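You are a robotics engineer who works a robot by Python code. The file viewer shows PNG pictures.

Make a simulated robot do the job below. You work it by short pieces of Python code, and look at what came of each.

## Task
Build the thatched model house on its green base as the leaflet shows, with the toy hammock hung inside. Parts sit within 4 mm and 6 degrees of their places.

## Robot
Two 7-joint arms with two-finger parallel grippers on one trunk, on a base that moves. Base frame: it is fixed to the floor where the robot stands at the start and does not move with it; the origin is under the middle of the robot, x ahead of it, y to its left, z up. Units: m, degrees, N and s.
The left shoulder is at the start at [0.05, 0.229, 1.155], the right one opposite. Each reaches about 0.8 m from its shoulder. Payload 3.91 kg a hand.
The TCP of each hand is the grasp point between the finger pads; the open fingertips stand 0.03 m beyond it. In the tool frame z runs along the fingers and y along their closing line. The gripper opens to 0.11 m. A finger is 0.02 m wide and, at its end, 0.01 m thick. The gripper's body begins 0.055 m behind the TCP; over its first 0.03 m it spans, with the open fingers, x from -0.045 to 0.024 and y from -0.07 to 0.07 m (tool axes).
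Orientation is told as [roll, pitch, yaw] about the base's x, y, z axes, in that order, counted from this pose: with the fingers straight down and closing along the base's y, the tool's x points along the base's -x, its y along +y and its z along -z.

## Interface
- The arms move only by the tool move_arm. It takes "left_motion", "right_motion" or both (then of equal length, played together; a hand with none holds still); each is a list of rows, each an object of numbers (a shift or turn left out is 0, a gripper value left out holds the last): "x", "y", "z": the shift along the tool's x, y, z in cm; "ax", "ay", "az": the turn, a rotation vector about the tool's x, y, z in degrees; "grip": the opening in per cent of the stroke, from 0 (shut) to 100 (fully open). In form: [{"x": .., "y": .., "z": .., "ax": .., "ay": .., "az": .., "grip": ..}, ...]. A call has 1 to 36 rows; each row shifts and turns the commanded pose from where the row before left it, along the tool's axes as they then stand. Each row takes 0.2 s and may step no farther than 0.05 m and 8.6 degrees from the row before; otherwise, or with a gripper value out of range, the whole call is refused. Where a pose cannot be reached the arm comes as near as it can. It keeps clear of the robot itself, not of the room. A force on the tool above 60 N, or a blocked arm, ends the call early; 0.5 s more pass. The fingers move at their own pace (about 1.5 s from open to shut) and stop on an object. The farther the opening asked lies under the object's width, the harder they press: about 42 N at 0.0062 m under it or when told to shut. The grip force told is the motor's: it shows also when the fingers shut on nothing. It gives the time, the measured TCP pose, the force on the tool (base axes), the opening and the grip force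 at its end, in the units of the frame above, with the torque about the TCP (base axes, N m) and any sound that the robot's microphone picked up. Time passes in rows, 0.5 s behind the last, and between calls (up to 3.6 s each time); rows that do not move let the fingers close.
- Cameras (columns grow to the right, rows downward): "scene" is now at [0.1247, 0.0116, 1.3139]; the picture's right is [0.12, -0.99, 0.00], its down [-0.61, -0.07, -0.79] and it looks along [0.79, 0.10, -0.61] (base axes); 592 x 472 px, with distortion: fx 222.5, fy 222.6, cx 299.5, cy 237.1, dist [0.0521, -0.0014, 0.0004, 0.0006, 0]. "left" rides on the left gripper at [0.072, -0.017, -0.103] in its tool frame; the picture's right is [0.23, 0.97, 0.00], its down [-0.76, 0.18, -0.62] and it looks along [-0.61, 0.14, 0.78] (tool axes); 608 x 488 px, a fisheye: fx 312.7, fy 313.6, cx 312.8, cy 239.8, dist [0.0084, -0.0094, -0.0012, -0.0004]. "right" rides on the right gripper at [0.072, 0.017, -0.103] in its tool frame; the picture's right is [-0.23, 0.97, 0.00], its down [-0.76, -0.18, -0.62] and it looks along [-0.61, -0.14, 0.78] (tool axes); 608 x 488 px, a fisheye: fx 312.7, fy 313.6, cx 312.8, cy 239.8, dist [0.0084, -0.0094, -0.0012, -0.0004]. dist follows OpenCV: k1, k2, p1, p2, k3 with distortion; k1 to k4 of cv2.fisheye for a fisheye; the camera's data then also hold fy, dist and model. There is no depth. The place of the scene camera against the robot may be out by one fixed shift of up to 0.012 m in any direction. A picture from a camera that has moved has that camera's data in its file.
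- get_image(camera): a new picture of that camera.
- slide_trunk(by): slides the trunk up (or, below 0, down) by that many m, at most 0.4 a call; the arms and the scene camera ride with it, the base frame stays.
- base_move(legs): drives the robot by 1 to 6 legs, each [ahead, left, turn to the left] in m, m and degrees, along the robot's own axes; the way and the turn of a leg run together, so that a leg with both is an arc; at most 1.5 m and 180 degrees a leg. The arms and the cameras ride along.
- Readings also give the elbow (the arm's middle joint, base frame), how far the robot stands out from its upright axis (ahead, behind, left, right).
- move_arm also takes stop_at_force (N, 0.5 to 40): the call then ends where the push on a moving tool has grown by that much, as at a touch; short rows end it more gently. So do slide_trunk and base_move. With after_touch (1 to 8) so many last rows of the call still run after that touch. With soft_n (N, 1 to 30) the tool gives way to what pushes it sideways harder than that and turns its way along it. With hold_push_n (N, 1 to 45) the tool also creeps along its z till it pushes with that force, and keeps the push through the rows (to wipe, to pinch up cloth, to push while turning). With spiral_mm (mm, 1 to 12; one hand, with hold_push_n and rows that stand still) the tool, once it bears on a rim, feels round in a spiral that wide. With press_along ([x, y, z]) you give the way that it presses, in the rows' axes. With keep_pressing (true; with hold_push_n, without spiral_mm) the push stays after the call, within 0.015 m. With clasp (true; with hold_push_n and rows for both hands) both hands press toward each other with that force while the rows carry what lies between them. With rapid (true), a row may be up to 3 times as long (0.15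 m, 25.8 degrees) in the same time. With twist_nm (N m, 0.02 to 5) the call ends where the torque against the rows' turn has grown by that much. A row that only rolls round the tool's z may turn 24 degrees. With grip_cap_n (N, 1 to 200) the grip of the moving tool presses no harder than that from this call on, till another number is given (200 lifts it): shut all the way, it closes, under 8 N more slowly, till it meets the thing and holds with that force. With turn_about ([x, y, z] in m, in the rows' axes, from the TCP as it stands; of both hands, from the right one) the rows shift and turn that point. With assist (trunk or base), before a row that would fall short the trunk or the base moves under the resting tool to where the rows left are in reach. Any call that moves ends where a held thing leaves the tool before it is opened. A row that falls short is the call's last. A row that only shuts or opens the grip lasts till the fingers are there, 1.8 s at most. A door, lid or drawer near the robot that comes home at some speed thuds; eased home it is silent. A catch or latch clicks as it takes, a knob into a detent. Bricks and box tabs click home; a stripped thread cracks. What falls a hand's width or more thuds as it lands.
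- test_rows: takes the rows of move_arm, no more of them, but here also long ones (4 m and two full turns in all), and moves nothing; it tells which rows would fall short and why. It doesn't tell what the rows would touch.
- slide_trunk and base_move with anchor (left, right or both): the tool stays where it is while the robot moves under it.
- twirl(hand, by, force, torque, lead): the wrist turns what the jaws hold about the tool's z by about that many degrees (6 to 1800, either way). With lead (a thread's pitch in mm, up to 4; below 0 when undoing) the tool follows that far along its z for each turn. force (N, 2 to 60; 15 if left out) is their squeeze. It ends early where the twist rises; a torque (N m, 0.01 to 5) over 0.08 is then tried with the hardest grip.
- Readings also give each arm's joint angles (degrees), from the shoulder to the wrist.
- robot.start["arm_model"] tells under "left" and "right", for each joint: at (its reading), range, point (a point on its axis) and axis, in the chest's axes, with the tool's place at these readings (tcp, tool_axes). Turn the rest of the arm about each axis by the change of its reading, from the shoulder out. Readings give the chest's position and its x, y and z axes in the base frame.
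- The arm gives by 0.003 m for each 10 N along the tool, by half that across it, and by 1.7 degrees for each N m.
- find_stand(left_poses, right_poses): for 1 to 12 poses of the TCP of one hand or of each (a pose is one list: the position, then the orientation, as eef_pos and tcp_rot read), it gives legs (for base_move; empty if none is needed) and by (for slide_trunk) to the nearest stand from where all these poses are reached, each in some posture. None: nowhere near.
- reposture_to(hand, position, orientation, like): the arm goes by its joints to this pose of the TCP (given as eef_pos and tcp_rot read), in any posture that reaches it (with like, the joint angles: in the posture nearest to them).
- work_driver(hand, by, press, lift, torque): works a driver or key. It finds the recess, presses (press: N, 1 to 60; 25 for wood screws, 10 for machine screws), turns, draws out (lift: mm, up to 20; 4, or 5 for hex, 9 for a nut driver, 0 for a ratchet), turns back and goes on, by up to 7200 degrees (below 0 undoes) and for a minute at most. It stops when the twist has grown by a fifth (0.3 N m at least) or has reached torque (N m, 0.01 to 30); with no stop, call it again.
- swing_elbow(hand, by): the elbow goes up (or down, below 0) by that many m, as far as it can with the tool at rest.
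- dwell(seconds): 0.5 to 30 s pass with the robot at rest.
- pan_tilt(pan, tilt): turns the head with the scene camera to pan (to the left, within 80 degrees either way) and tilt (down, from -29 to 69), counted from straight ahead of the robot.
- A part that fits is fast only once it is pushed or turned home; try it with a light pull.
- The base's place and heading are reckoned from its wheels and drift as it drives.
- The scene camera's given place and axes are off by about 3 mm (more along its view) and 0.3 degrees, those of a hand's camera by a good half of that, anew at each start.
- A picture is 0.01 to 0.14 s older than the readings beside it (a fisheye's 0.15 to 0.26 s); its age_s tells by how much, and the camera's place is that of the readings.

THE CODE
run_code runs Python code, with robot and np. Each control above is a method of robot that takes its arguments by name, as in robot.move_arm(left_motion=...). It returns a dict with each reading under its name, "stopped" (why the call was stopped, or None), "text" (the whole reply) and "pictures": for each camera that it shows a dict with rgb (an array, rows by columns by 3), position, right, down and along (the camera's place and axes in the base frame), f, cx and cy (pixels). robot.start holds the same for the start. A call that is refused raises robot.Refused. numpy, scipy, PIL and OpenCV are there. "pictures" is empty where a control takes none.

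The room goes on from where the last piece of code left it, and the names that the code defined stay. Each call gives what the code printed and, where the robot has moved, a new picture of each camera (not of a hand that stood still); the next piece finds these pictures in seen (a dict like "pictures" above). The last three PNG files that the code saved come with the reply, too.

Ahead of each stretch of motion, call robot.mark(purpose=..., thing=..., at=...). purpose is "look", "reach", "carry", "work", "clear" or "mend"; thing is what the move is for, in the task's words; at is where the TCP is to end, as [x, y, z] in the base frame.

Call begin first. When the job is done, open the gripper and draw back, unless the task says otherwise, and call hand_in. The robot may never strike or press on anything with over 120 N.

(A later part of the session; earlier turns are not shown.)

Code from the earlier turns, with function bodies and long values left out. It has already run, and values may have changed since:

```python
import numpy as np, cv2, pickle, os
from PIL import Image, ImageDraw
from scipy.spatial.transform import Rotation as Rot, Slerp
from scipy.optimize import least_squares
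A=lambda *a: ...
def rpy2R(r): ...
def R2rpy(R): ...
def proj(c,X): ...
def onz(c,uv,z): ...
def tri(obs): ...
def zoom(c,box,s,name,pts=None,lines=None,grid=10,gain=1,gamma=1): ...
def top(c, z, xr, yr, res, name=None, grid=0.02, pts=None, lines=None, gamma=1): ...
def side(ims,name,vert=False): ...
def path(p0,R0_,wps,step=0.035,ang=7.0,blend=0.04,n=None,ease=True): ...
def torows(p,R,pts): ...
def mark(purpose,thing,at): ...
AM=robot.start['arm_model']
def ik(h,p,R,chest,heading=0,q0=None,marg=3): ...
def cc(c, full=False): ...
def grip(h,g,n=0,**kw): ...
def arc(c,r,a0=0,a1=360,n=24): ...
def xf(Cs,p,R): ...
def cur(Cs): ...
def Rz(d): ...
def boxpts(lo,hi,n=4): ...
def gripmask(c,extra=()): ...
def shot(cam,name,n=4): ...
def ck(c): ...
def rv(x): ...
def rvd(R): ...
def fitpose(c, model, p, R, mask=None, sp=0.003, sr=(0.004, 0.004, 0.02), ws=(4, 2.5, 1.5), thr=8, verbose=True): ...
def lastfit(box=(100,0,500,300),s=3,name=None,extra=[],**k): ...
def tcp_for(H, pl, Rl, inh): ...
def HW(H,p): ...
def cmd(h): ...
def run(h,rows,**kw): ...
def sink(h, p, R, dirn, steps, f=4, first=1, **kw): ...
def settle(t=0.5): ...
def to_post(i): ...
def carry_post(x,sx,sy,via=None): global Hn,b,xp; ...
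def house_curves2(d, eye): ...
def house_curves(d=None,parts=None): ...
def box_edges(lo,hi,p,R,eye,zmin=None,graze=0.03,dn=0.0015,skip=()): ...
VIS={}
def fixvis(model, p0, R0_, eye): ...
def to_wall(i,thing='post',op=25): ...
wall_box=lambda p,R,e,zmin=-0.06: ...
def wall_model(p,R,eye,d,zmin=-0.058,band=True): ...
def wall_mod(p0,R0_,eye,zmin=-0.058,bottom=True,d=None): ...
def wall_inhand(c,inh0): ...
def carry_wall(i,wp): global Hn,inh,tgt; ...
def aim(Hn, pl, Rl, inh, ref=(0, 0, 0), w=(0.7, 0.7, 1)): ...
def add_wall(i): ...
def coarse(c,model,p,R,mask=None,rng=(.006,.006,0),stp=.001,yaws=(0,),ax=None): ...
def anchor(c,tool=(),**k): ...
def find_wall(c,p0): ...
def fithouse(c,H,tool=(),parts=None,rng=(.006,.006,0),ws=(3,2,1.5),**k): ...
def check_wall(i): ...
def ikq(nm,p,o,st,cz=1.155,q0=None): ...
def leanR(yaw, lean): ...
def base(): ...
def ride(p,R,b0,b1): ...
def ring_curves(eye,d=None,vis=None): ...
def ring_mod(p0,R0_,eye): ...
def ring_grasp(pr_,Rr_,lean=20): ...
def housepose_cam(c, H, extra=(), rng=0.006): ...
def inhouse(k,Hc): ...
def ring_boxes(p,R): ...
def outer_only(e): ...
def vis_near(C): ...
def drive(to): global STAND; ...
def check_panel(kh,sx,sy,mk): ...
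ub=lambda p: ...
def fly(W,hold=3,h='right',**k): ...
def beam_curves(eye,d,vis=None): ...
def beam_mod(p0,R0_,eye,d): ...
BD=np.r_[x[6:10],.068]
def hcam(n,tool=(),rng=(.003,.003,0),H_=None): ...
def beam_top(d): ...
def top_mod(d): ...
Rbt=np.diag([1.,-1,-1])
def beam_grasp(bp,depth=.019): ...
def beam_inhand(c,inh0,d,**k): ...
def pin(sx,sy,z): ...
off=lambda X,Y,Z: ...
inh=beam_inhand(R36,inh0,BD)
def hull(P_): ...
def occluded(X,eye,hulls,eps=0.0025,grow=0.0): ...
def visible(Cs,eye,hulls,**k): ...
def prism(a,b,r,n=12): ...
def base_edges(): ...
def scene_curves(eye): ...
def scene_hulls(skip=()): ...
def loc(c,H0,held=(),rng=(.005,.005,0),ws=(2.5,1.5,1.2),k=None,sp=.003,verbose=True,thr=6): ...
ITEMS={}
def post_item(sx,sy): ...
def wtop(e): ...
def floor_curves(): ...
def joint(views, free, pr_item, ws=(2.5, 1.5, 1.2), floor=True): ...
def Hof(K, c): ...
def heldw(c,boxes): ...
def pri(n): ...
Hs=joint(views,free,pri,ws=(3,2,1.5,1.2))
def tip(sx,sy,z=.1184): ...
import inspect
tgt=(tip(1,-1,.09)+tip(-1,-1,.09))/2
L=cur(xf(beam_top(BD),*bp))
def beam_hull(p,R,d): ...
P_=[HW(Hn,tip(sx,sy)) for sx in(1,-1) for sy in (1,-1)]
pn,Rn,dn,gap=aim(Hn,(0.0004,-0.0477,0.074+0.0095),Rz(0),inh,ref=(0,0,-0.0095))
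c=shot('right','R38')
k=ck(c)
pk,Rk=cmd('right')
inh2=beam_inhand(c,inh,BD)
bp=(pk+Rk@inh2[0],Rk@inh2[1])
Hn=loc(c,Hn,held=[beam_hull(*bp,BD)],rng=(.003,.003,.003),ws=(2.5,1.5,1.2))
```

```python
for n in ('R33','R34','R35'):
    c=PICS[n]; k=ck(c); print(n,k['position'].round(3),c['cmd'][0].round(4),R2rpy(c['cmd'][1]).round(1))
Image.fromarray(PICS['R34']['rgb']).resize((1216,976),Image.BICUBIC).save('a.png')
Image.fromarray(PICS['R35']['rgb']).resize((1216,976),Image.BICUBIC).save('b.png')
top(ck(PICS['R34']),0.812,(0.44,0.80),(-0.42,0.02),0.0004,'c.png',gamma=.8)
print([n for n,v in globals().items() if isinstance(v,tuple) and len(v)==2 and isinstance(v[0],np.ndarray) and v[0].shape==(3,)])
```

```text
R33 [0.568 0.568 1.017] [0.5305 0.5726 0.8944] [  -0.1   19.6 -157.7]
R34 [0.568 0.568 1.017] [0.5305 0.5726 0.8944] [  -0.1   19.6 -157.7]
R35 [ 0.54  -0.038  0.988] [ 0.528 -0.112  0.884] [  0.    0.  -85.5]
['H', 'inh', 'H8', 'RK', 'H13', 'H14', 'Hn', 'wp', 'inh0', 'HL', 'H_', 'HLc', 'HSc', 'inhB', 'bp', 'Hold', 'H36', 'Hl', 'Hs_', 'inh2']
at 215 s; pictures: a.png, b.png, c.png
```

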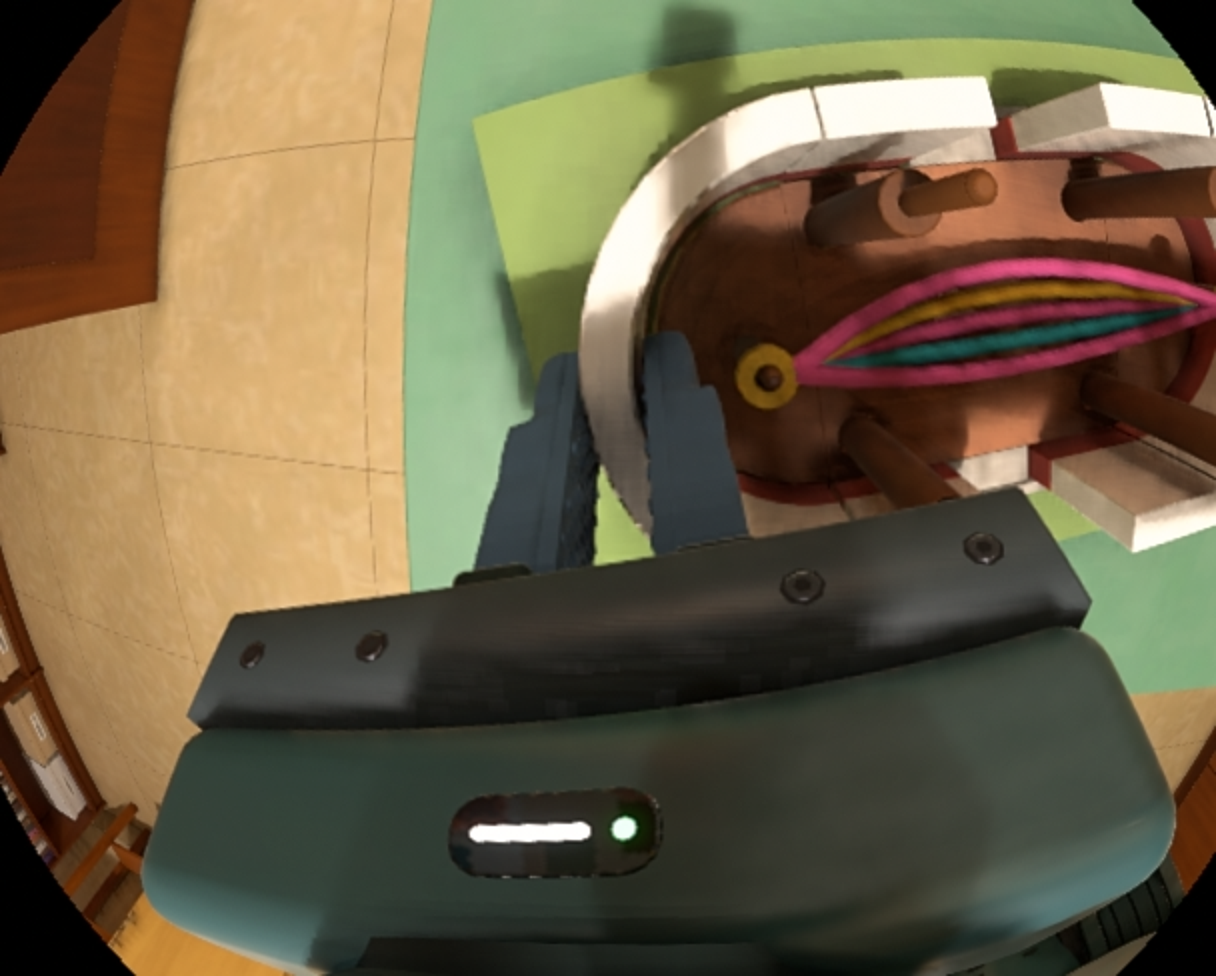

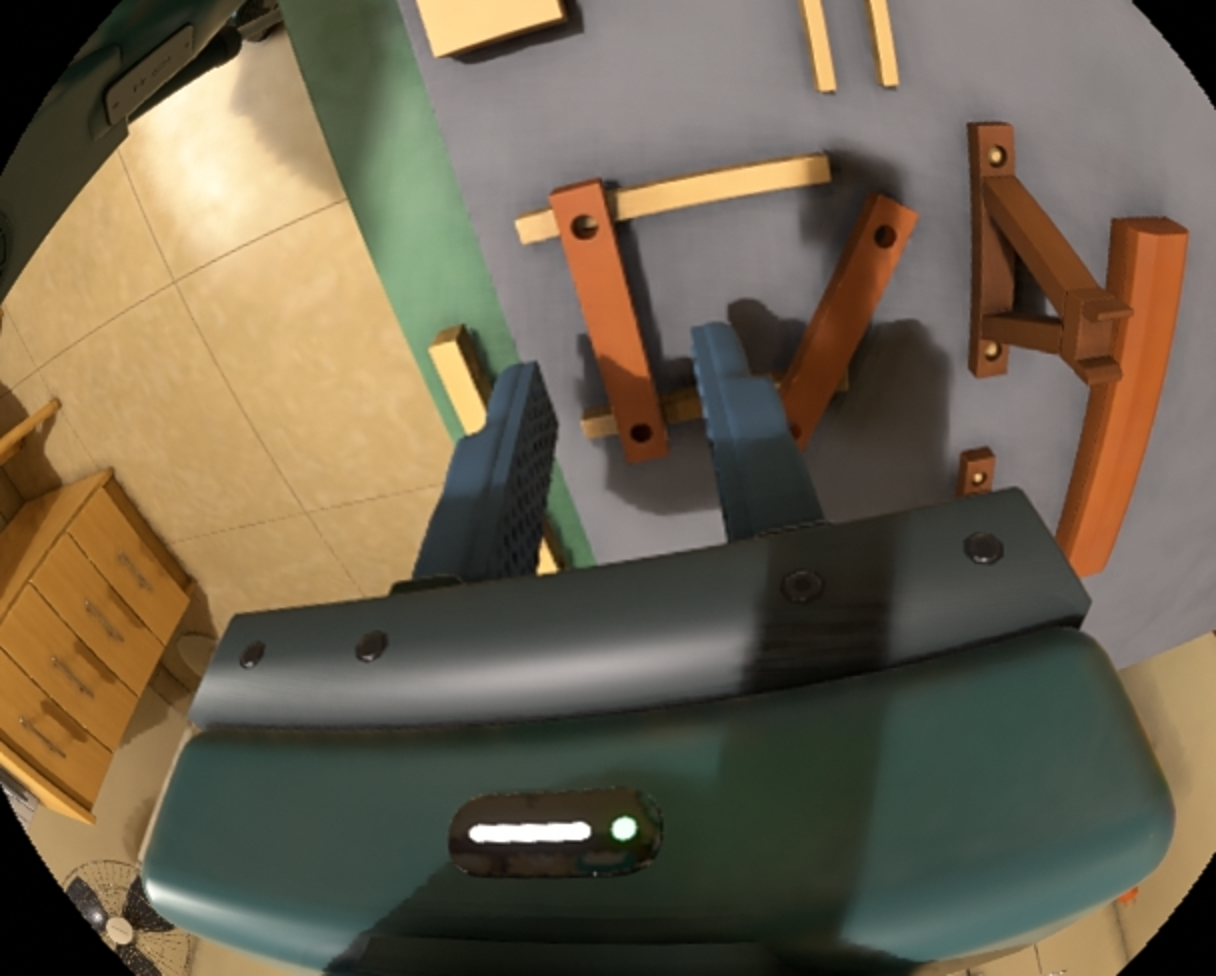

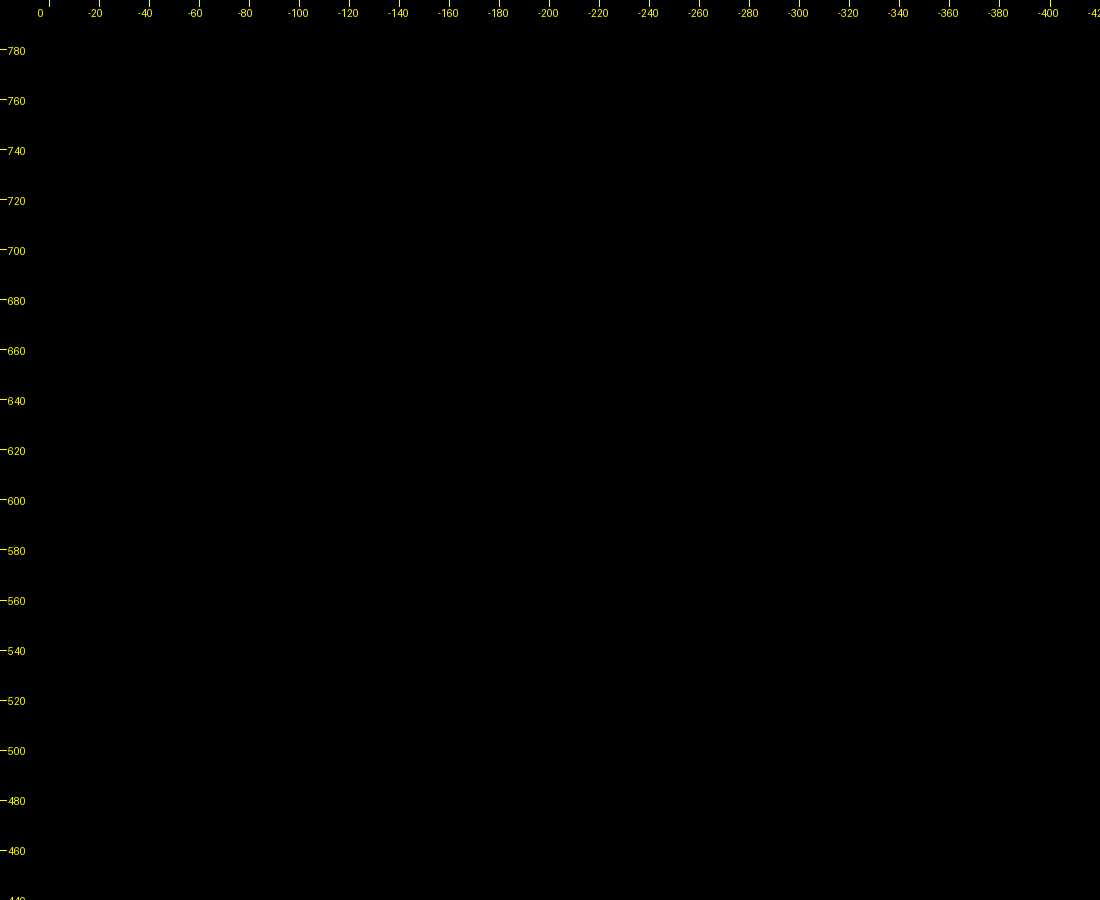

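```python
c=PICS['R35']; k=ck(c); mk=gripmask(c)
for uv in [(442,118),(397,217)]: print(onz(k,uv,0.814),onz(k,uv,0.822))
p0=A(0.595,-0.123,0.818); Rb0=Rz(65.6)@rv(np.radians([0,5,0]))
p0,Rb0=coarse(k,top_mod(BD),p0,Rb0,mk,rng=(.008,.008,0),yaws=(-4,-2,0,2,4))
def beam_box(d,holes=True):
    def m(p,R,e):
        C=box_edges((-d[0]/2,-d[1]/2,-d[2]),(d[0]/2,d[1]/2,0),p,R,e)
        if holes: C+=xf([arc((s*d[4]/2,0,0),d[3],0,345,24) for s in(-1,1)],p,R)
        return C
    return m
md=fixvis(beam_box(BD),p0,Rb0,k['position'])
b2=fitpose(k,md,p0,Rb0,mk,sp=.003,sr=(.03,.03,.03),ws=(3,2,1.5,1.2),thr=5)
print(b2[0].round(4),Rot.from_matrix(b2[1]).as_euler('ZYX',degrees=True).round(1))
lastfit((340,60,500,250),5,'a.png')
for n in ('S35','S32','S31','S29'):
    print(n,PICS[n]['stand'],PICS[n]['position'].round(3))
side([zoom(cc(PICS['S35']),(280,130,560,330),3.5,None,grid=20)],'b.png')
zoom(cc(PICS['L36']),(30,70,260,200),5,'c.png',grid=20)
```

```text
[ 0.6092 -0.0958  0.814 ] [ 0.606  -0.0932  0.822 ]
[ 0.5801 -0.164   0.814 ] [ 0.5783 -0.1582  0.822 ]
  coarse [-1. -3.  0.] -2 2.52
efit n [56] med|r| [0.11] inl [56]
  shift mm [-1.15  1.01  1.98] turn [-0.84 -1.76 -0.35] sd [0.54 0.4  1.33] [1.2  1.23 0.58]
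[ 0.5929 -0.125   0.82  ] [63.1  5.  -2. ]
S35 3 [0.224 0.199 1.298]
S32 3 [0.224 0.199 1.298]
S31 3 [0.224 0.199 1.298]
S29 2 [0.239 0.024 1.298]
at 215 s; pictures: a.png, b.png, c.png
```

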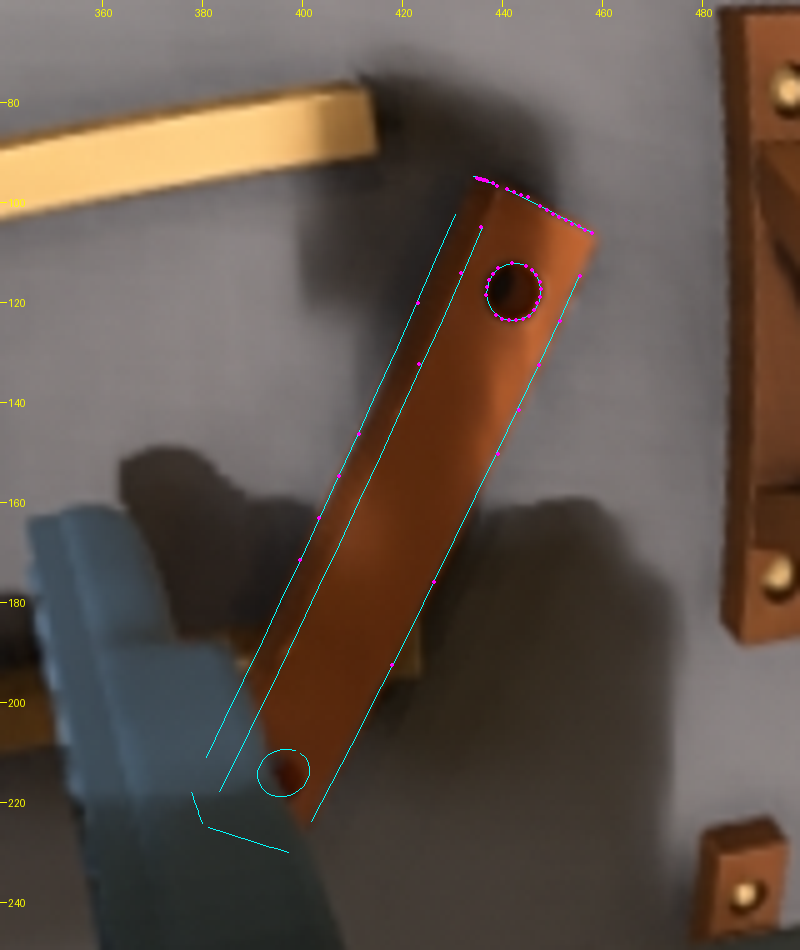

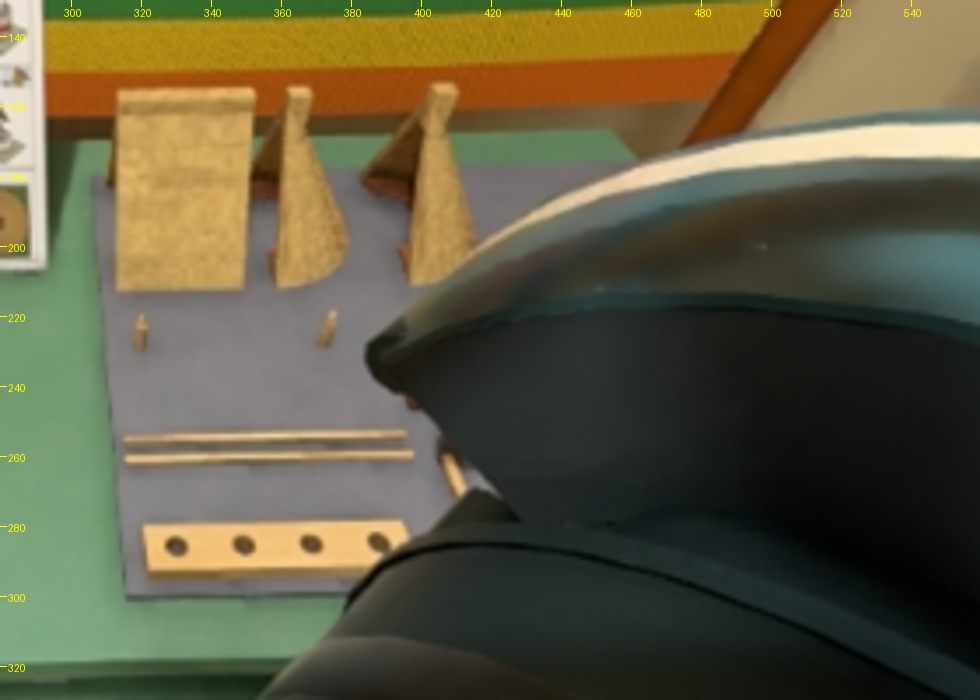

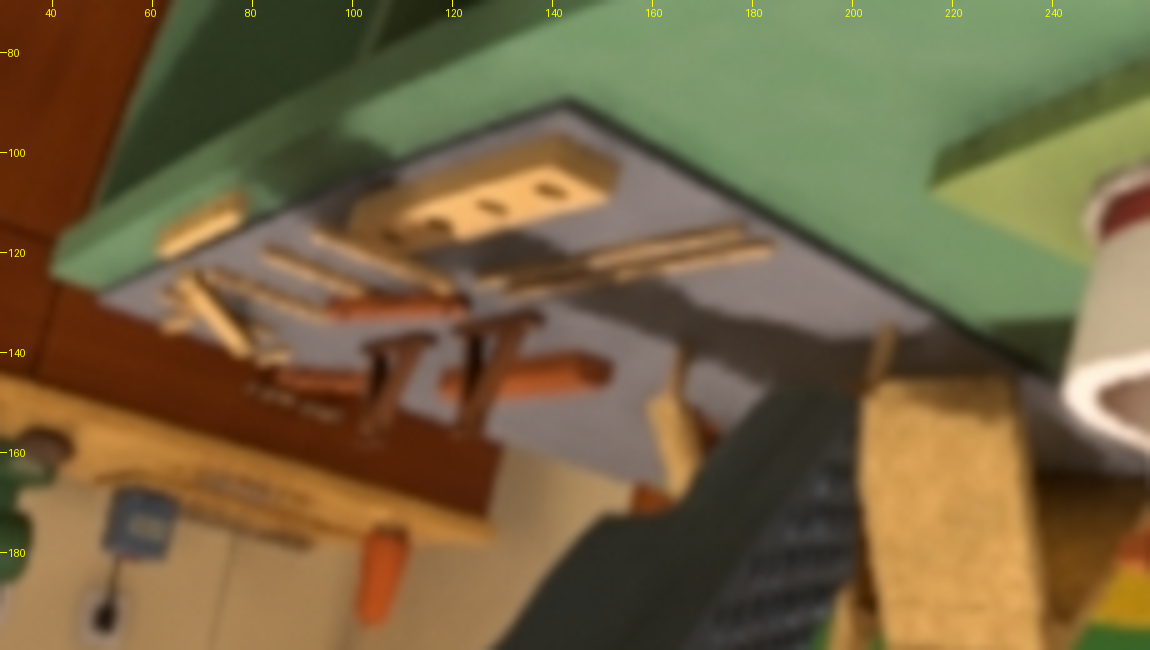

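```python
def add_beam(nm,p,R,d):
    ITEMS[nm]=dict(p=A(p),R=R,f=(lambda e,d=d: box_edges((-d[0]/2,-d[1]/2,-d[2]),(d[0]/2,d[1]/2,0),np.zeros(3),np.eye(3),e)),s=[boxpts((-d[0]/2,-d[1]/2,-d[2]),(d[0]/2,d[1]/2,0))])
add_beam('cb-1',(0.0005,-0.0475,0.0837),Rz(0),BD)
Hlast=Hn
pk,Rk=cmd('right')
mark('clear','cross beam',pk+A(0,0,.06))
grip('right',26,1)
b2=(A(0.593,-0.125,0.818),Rz(63.3)@rv(np.radians([0,5.5,0])))
pg,Rg,inh0=beam_grasp(b2); ph=pg-Rg[:,2]*0.04
print(pg,R2rpy(Rg))
mark('reach','cross beam',pg)
W=[(pk+A(0,0,.065),Rk),(A(0.605,0.06,0.975),rpy2R((0,0,-130)),34),(pg-Rg[:,2]*0.105,Rg),(ph,Rg)]
r=fly(W,blend=0.03)
c=shot('right','R39'); k=ck(c); mk=gripmask(c)
p0,Rb0=coarse(k,top_mod(BD),*b2,mk,rng=(.006,.006,0),yaws=(-3,-1.5,0,1.5,3))
md=fixvis(beam_box(BD),p0,Rb0,k['position']); VIS['n']=14
b2=fitpose(k,md,p0,Rb0,mk,sp=.003,sr=(.03,.03,.03),ws=(3,2,1.5,1.2),thr=5)
print(b2[0].round(4),Rot.from_matrix(b2[1]).as_euler('ZYX',degrees=True).round(1))
lastfit((230,60,400,270),5,'a.png')
```

```text
r t215.9 cmd [0.595  0.4229 0.9263] [   0.4    0.4 -157.2] dev [1.9 0.4 1.4] [ 0.2  0.  -0.1] F [-0.5, -0.8, -0.5] T [-0.03, 0.0, 0.03] op 0.0291 gf 0.0 q [81, 34, -83, 86, -98, 91, 74]  
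[ 0.5938 -0.1234  0.8369] [   0.    -5.5 -116.7]
r t220.0 cmd [ 0.5955 -0.1199  0.8767] [   0.    -5.5 -116.7] dev [ 2.5  0.4 -0.8] [ 0.  -0.  -0.2] F [-0.3, -0.8, -0.3] T [-0.01, -0.04, -0.03] op 0.0368 gf 0.0 q [77, 127, -103, 120, -98, 71, -24]  
  coarse [-4. -1.  0.] -1.5 4.26
efit n [88] med|r| [0.15] inl [87]
  shift mm [0.01 0.29 1.14] turn [ 0.79  2.29 -0.69] sd [0.17 0.16 0.65] [0.6  0.65 0.11]
[ 0.589  -0.1257  0.8191] [61.3  5.9  2.4]
at 220 s; pictures: scene, right, a.png
```

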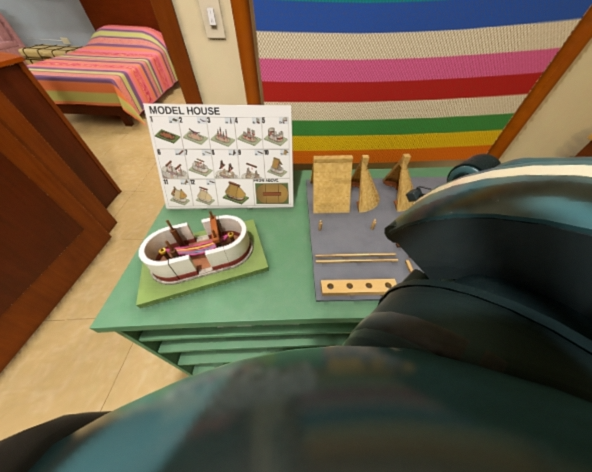

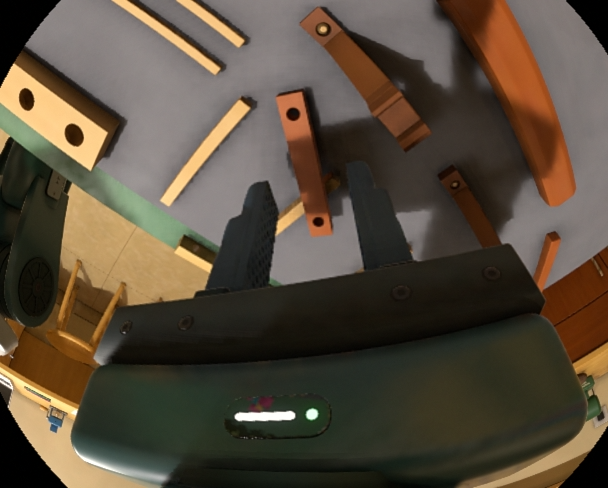

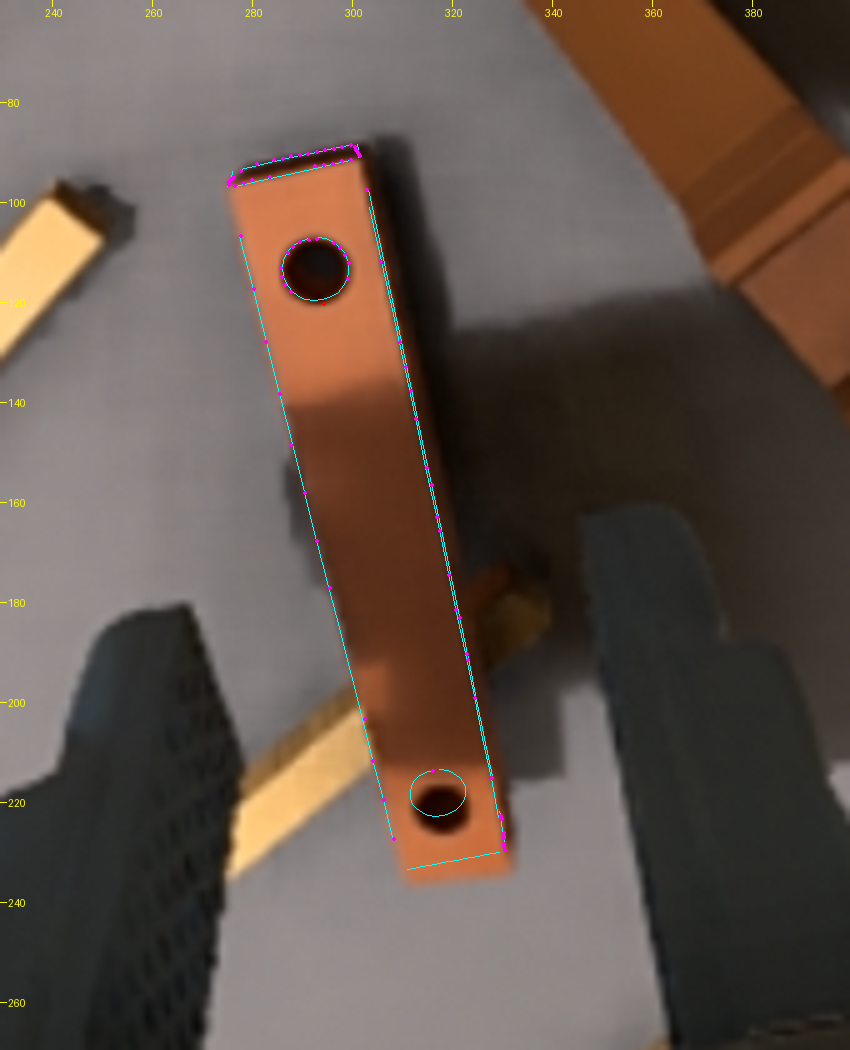

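```python
def pnp(views,p,R,sp=.01,sr=.2):
    # views: (camera,[(model point, pixel)])
    def res(x):
        Q=rv(x[3:])@R; o=[(proj(k,p+x[:3]+A([m for m,u in L])@Q.T)-A([u for m,u in L])).ravel()/0.5 for k,L in views]
        return np.concatenate(o+[x[:3]/sp,x[3:]/sr])
    s=least_squares(res,np.zeros(6),x_scale=[.001]*3+[.01]*3); print('  pnp rms px',(np.sqrt((s.fun[:-6]**2).mean())*.5).round(2)); return p+s.x[:3],rv(s.x[3:])@R
eul=lambda R: Rot.from_matrix(R).as_euler('ZYX',degrees=True).round(1)
l,w=BD[0]/2,BD[1]/2
L=[((l,w,0),(275.3,96.8)),((l,-w,0),(301.8,91.5)),((-l,w,0),(310.3,236.3)),((-l,-w,0),(332.3,234)),((.034,0,0),(292.5,113.3)),((-.034,0,0),(317.7,221.3))]
b2=pnp([(k,L)],*b2); print(b2[0],eul(b2[1]))
b2=fitpose(k,top_mod(BD),*b2,mk,sp=.003,sr=(.03,.03,.03),ws=(2,1.5,1.2),thr=5); print(b2[0],eul(b2[1]))
lastfit((230,60,400,270),5,'a.png')
k5=ck(PICS['R35'])
zoom(k5,(340,60,500,250),5,'b.png',lines=cur(xf(beam_top(BD),*b2)))
print(tri([(k,(292.5,113.3)),(k5,(442.3,118))]),tri([(k,(317.7,221.3)),(k5,(395.5,216))]))
```

```text
pnp rms px 0.24
[ 0.5898 -0.1252  0.8224] [61.5  7.4 -4.4]
efit n [109] med|r| [0.12] inl [109]
  shift mm [0.14 0.16 0.63] turn [-0.14 -0.74  0.18] sd [0.23 0.25 0.72] [0.59 1.24 0.16]
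[ 0.59   -0.1251  0.8231] [61.6  7.2 -5.1]
(array([ 0.6067, -0.0941,  0.8208]), [0.98, 0.86]) (array([ 0.5755, -0.152 ,  0.8302]), [0.73, 0.7])
at 220 s; pictures: a.png, b.png
```

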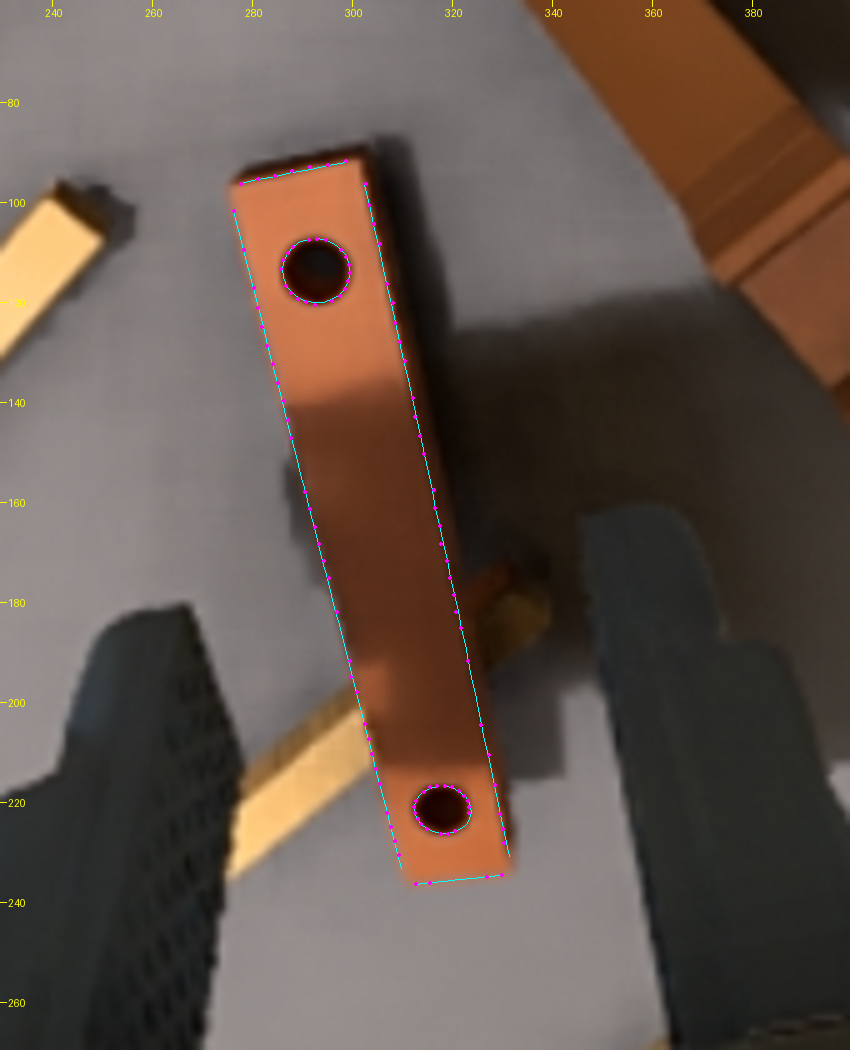

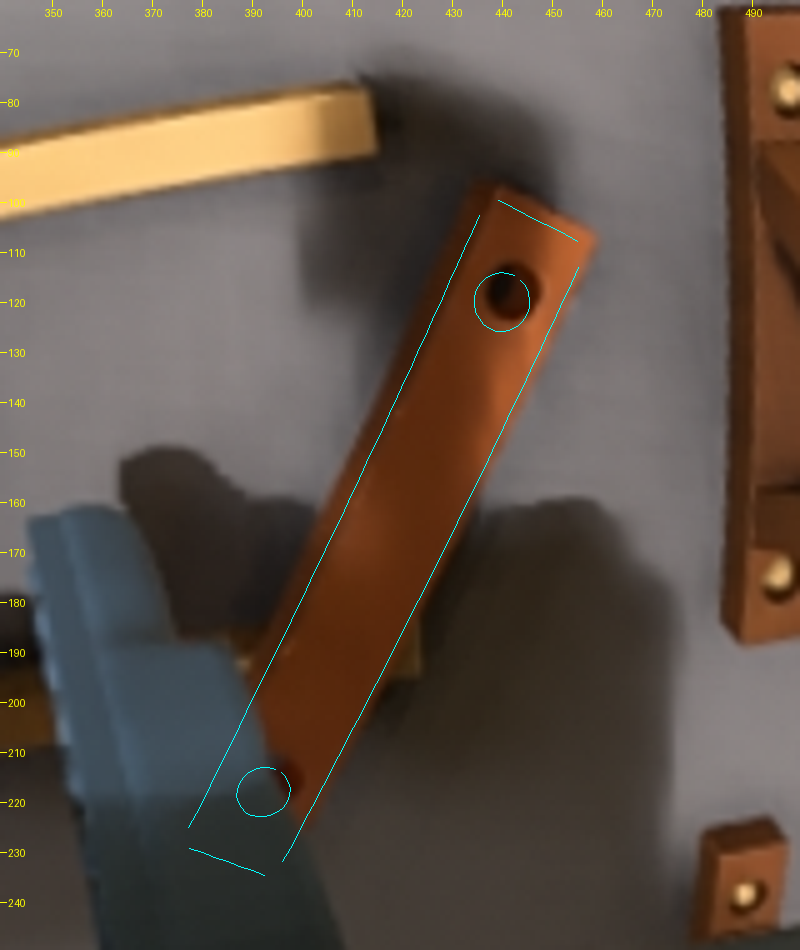

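```python
print(onz(k,(338,178),0.812),onz(k,(338,186),0.812),onz(k,(276,222),.812))
bg=(b2[0],Rot.from_euler('ZYX',[61.6,7.2,-4],degrees=True).as_matrix())
pg,Rg,inh0=beam_grasp(bg,depth=.020)
mark('reach','cross beam',pg)
pk,Rk=cmd('right')
pts=path(pk,Rk,[(pg-Rg[:,2]*0.016,Rg,28),(pg,Rg)],step=0.008,blend=0.005)
r=run('right',torows(pk,Rk,pts),stop_at_force=4)
assert not r['stopped']
r=grip('right',0,1,grip_cap_n=30)
assert 0.010<r['right_opening']<0.016
tgt=(tip(1,1,.09)+tip(-1,1,.09))/2; print(tgt)
Hh=(A(0.5766,0.4663,0.8205),Rz(22.5))
pt,Rt=tcp_for(Hh,(tgt[0],tgt[1],0.106+0.0095+0.007),Rz(0),inh0); print(pt,R2rpy(Rt))
mark('carry','cross beam',pt-A(0,0,0.039))
pk,Rk=cmd('right')
W=[(pk+A(0,0,.12),rpy2R((0,0,-120))),(A(0.605,0.08,0.985),rpy2R((0,0,-132))),(A(0.585,0.40,1.0),Rt),(pt+A(0,0,.03),Rt),(pt,Rt)]
r=fly(W,blend=0.04)
c=shot('right','R40'); k=ck(c); pk,Rk=cmd('right')
inh=beam_inhand(c,inh0,BD); print(rvd(inh[1]@Rbt.T).round(2))
lastfit((230,60,400,290),4,'b.png')
bp=(pk+Rk@inh[0],Rk@inh[1])
Hn=loc(c,Hh,held=[beam_hull(*bp,BD)],rng=(.005,.005,.005),ws=(3,2,1.5,1.2))
print('beam in house',(Hn[1].T@(bp[0]-Hn[0])*1000).round(1),rvd(Hn[1].T@bp[1]).round(2))
lastfit((160,20,580,300),2.8,'a.png',extra=xf(beam_top(BD),*bp))
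```

```text
[ 0.5974 -0.1461  0.812 ] [ 0.5938 -0.1509  0.812 ] [ 0.5442 -0.1468  0.812 ]
r t221.9 cmd [ 0.5899 -0.1222  0.8429] [   4.    -7.2 -118.4] dev [ 1.3 -0.2 -2.3] [0.3 0.2 0.1] F [0.0, 0.3, 2.2] T [0.07, 0.08, -0.03] op 0.0312 gf 0.0 q [76, 124, -110, 120, -106, 64, -16]  
r t223.3 cmd [ 0.5899 -0.1222  0.8429] [   4.    -7.2 -118.4] dev [ 3.5 -0.1 -1.5] [ 0.  -0.6 -0. ] F [5.3, 0.5, 1.8] T [-0.02, -0.16, 0.08] op 0.0132 gf 27.0 q [76, 124, -110, 121, -107, 64, -16]  
[0.0001 0.0482 0.0776]
[0.5583 0.5109 0.963 ] [   0.     0.  -157.5]
r t228.0 cmd [0.5583 0.5109 0.963 ] [   0.     0.  -157.5] dev [ 3.   1.6 -1.3] [0.2 0.1 0.2] F [-0.1, -0.4, -0.7] T [0.02, 0.01, -0.02] op 0.0131 gf 26.7 q [83, 16, -78, 69, -100, 96, 74]  
efit n [48] med|r| [0.13] inl [47]
  shift mm [ 0.54 -0.16 -1.08] turn [ 0.01 -0.18  0.15] sd [0.2  0.09 0.47] [0.29 0.39 0.09]
  in hand [ 0.54 -0.16 18.92]
[ 0.01 -0.18  0.15]
  coarse [-1. -1.  3.] 0 3.28
efit n [507] med|r| [0.15] inl [498]
  shift mm [0.41 0.01 0.04] turn [-0.02 -0.17 -0.14] sd [0.05 0.04 0.05] [0.03 0.05 0.03]
  house [0.576  0.4653 0.8235] [-0.05 -0.17 22.36]
beam in house [  1.8  48.9 120.6] [ 0.09  0.33 -0.01]
at 228 s; pictures: scene, right, b.png, a.png
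```

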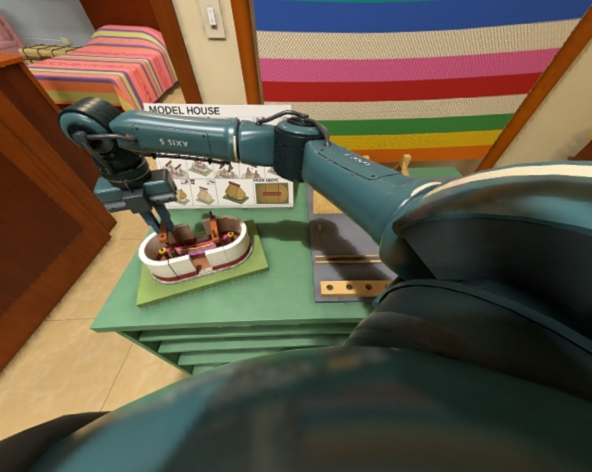

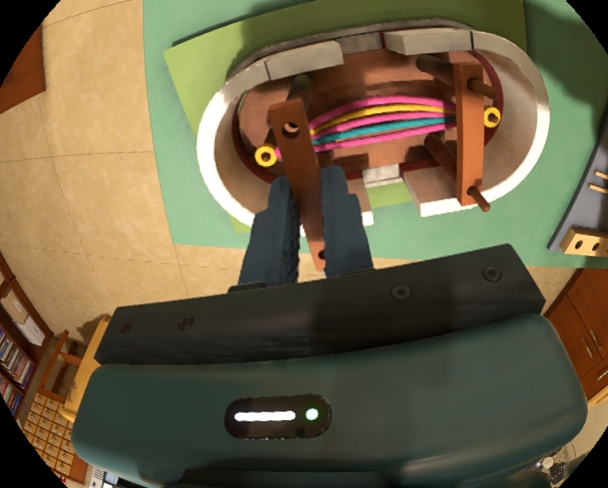

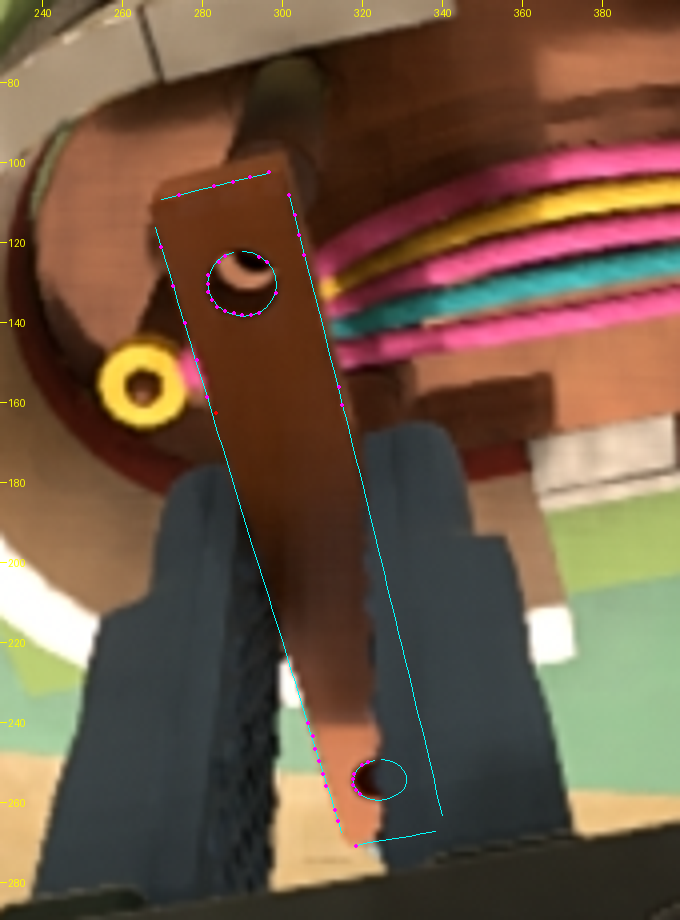

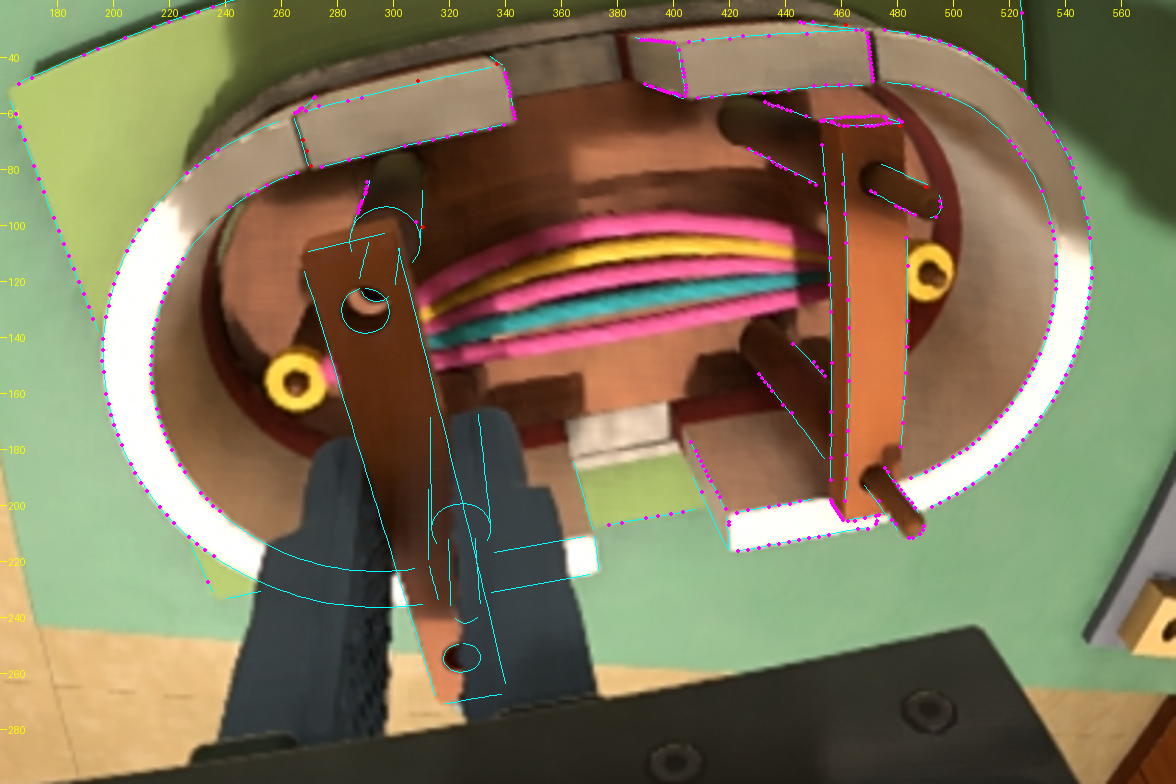

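```python
pn,Rn,dn,gap=aim(Hn,(0.0001,0.0482,0.074+0.0095),Rz(0),inh,ref=(0,0,-0.0095))
r=sink('right',pn,Rn,dn,[0.5,1,1.5,2,2,3,4,5,5,5,4,2,1.5,1.5,1.5,1.5],f=3.5,first=1)
settle()
c=shot('right','R41'); k=ck(c); pk,Rk=cmd('right')
inh2=beam_inhand(c,inh,BD); bp=(pk+Rk@inh2[0],Rk@inh2[1])
Hn=loc(c,Hn,held=[beam_hull(*bp,BD)],rng=(.003,.003,.004),ws=(2.5,1.5,1.2))
print('beam in house',(Hn[1].T@(bp[0]-Hn[0])*1000).round(1),rvd(Hn[1].T@bp[1]).round(2)); print(ST['right_force'])
zoom(k,(200,60,420,300),4,'b.png',grid=20,gamma=.7)
```

```text
corr [-1.34 -1.28 -0.01] [ 0.03 -0.24  0.01] ref shift (house) [-1.61 -0.7  -0.  ] gap 37.1
  stop; left to go [ 0. -0. -6.]
r t231.7 cmd [0.557  0.5096 0.928 ] [   0.1    0.2 -157.5] dev [ 2.2  0.6 -1.1] [0.1 0.1 0.1] F [0.0, 0.0, 1.2] T [0.03, 0.0, 0.0] op 0.0131 gf 26.2 q [80, 16, -80, 70, -102, 93, 74] STOP stopped in row 16 (right hand): the force on the tool changed by as much as was asked; the commanded pose now  
efit n [44] med|r| [0.15] inl [43]
  shift mm [0.26 0.02 0.16] turn [-0.02 -0.12 -0.05] sd [0.22 0.09 0.49] [0.29 0.4  0.1 ]
  in hand [ 0.8  -0.13 19.08]
  coarse [0. 1. 1.] 0 3.07
efit n [477] med|r| [0.14] inl [465]
  shift mm [ 0.13 -0.07 -0.13] turn [-0.12  0.01 -0.09] sd [0.04 0.03 0.04] [0.03 0.04 0.03]
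  house [0.5761 0.4662 0.8244] [-0.17 -0.13 22.27]
beam in house [-0.3 47.2 84.7] [0.12 0.16 0.14]
[0.3, -0.5, 0.3]
at 232 s; pictures: scene, right, b.png
```

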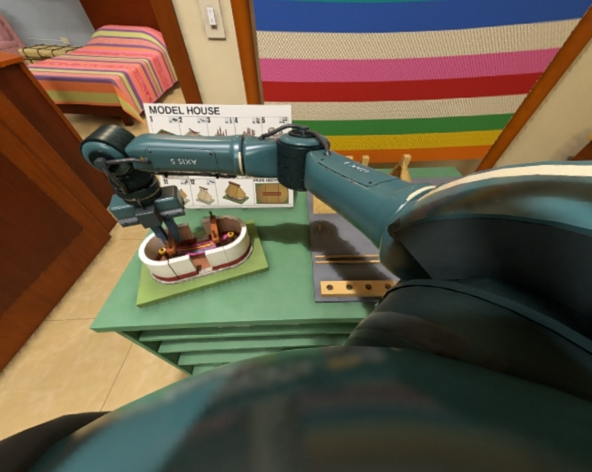

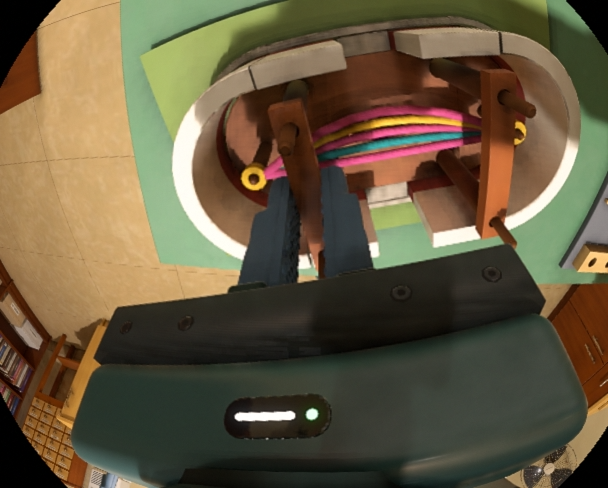

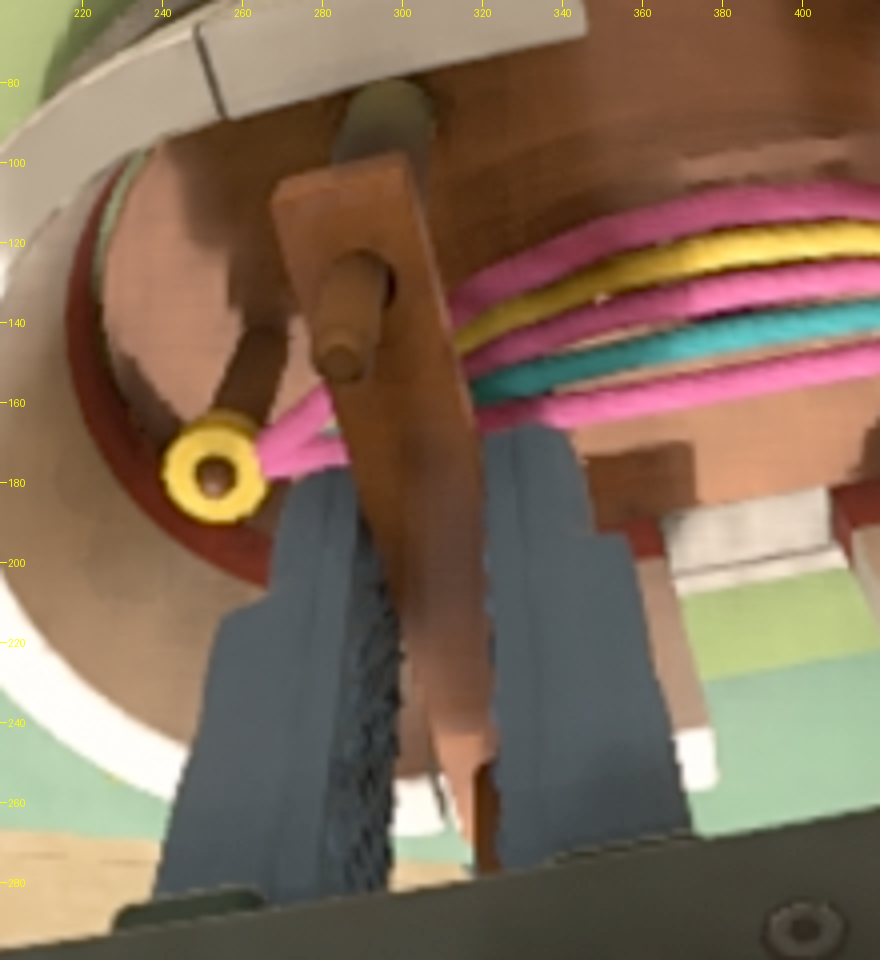

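```python
add_beam('cb1',(0.0,0.0476,0.0838),Rz(0),BD)
print('left',ST['left_eef_pos'],ST['left_tcp_rot'],ST['left_joint angles'],ST.get('left_elbow'))
print(AM['right']['range']); st=base(); print(st); print({k:v for k,v in ST.items() if 'chest' in k or 'stand' in k})
Hh=(A(0.5765,0.466,0.8225),Rz(22.4))
def Rside(yaw,up=1):
    z=Rz(yaw)@A(1,0,0); y=A(0,0,up); return np.c_[np.cross(y,z),y,z]
q0=ST['right_joint angles']
for up in (1,-1):
  for th in (0,20,40,-20):
    R=Rside(22.4+th,up); p=HW(Hh,(-0.034,0,0.088))-R[:,2]*0.026
    best=[]
    for s in range(12):
        rg=A(AM['right']['range']); qq=q0 if s==0 else np.random.uniform(rg[:,0],rg[:,1])
        q,e=ik('right',p,R,(st[0],st[1],1.155),st[2],q0=qq)
        if e<1e-3: best.append(q.round().astype(int).tolist())
    print(up,th,best[:4])
for n in ('S0','S2','S7','S8','S14','S21','S25','S29'):
    print(n,PICS[n]['stand'],PICS[n]['position'].round(3),A(PICS[n]['along']).round(2))
```

```text
left [0.2639, 0.6155, 1.0299] [0.3, -50.0, -27.5] [53.7, 75.8, -50.2, 119.7, 113.5, -55.9, -38.6] [-0.1605, 0.642, 1.1111]
[[-66.0, 170.0], [-23.0, 147.0], [-147.0, 147.0], [2.0, 144.0], [-164.0, 164.0], [-115.0, 115.0], [-172.0, 172.0]]
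[ 0.1164  0.1742 45.1   ]
{'stands out': [0.638, 0.295, 0.594, 0.366], 'chest position': [0.1168, 0.1736, 1.1562], 'chest axes': [[0.7099, 0.7043, 0.0], [-0.7043, 0.7099, 0.0], [0.0, 0.0, 1.0]]}
1 0 [[-6, -12, -29, 104, 89, 49, -19], [4, 2, -43, 104, 101, 67, -17], [-10, -20, -23, 104, 81, 41, -18], [52, 20, -97, 104, 143, 112, 9]]
1 20 [[-16, -20, -13, 115, -49, -12, 116], [45, 35, -91, 115, 134, 86, 8], [-16, -20, -13, 115, 131, 12, -64], [-6, 5, -30, 115, -66, -37, 152]]
1 40 [[87, 31, -142, 118, -38, -86, -136], [-13, -3, -10, 118, 28, -18, 58], [-12, 1, -12, 118, -161, 17, -110], [-14, -20, 1, 118, 49, -30, 24]]
1 -20 [[6, -16, -35, 88, -97, -78, 167], [23, 0, -57, 88, -73, -101, 169], [25, 1, -60, 88, 110, 104, -10]]
-1 0 [[32, 19, -75, 104, -55, -98, -4], [0, -3, -37, 104, 97, 61, 161], [-9, -19, -24, 104, -97, -42, -19], [15, 11, -56, 104, -69, -82, -13]]
-1 20 [[0, 15, -40, 115, 116, 48, 160], [50, 34, -97, 115, 137, 90, -169], [-16, -20, -13, 115, -49, -12, -64]]
-1 40 [[-12, 0, -12, 118, -160, 17, 69], [6, 35, -43, 118, 129, 33, 169], [12, 39, -50, 118, -53, -38, -5], [-8, 14, -21, 118, 160, 17, 119]]
-1 -20 [[10, -11, -40, 88, -90, -84, -13], [21, -1, -55, 88, 105, 99, 169], [11, -11, -41, 88, 90, 85, 167], [18, -3, -51, 88, -79, -95, -12]]
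S0 0 [0.125 0.012 1.314] [ 0.79  0.1  -0.61]
S2 1 [0.209 0.263 1.297] [ 0.66 -0.13 -0.74]
S7 1 [0.209 0.262 1.3  ] [ 0.66 -0.13 -0.74]
S8 1 [0.209 0.263 1.3  ] [ 0.66 -0.13 -0.74]
S14 1 [0.209 0.263 1.299] [ 0.66 -0.13 -0.74]
S21 1 [0.209 0.263 1.3  ] [ 0.66 -0.13 -0.74]
S25 2 [0.239 0.024 1.299] [ 0.67  0.04 -0.74]
S29 2 [0.239 0.024 1.298] [ 0.67  0.04 -0.74]
at 232 s; pictures: none, as the robot has not moved
```

```python
pk,Rk=cmd('right')
mark('clear','cross beam',pk+A(0,0,.06))
grip('right',26,1)
lb=(A(0.556,-0.29,0.821),Rz(137.2)@rv(np.radians([0,4,0])))
pg,Rg,inh0=beam_grasp(lb); ph=pg-Rg[:,2]*0.05
print(pg,R2rpy(Rg))
mark('reach','long beam',pg)
W=[(pk+A(0,0,.06),Rk),(A(0.61,0.06,0.975),rpy2R((0,0,-95)),36),(pg-Rg[:,2]*0.11,Rg),(ph,Rg)]
r=fly(W,blend=0.035)
c=shot('right','R42'); k=ck(c); mk=gripmask(c)
zoom(k,(180,30,440,300),4,'a.png',grid=20)
```

```text
r t233.0 cmd [0.557  0.5096 0.928 ] [   0.1    0.2 -157.5] dev [ 2.4  0.6 -1.1] [0.2 0.1 0.1] F [0.5, 0.1, 0.3] T [0.03, 0.01, 0.01] op 0.0289 gf 0.0 q [80, 16, -80, 70, -102, 93, 74]  
[ 0.555  -0.2891  0.84  ] [  0.   -4.  -42.8]
r t238.7 cmd [ 0.5525 -0.2867  0.8898] [  0.   -4.  -42.8] dev [ 2.7 -0.2 -7.4] [ 0.1  0.1 -0.2] F [-0.3, 0.1, 0.4] T [0.01, -0.01, -0.02] op 0.0399 gf 0.0 q [56, 140, -109, 104, -71, 43, -140]
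at 239 s; pictures: scene, right, a.png
```

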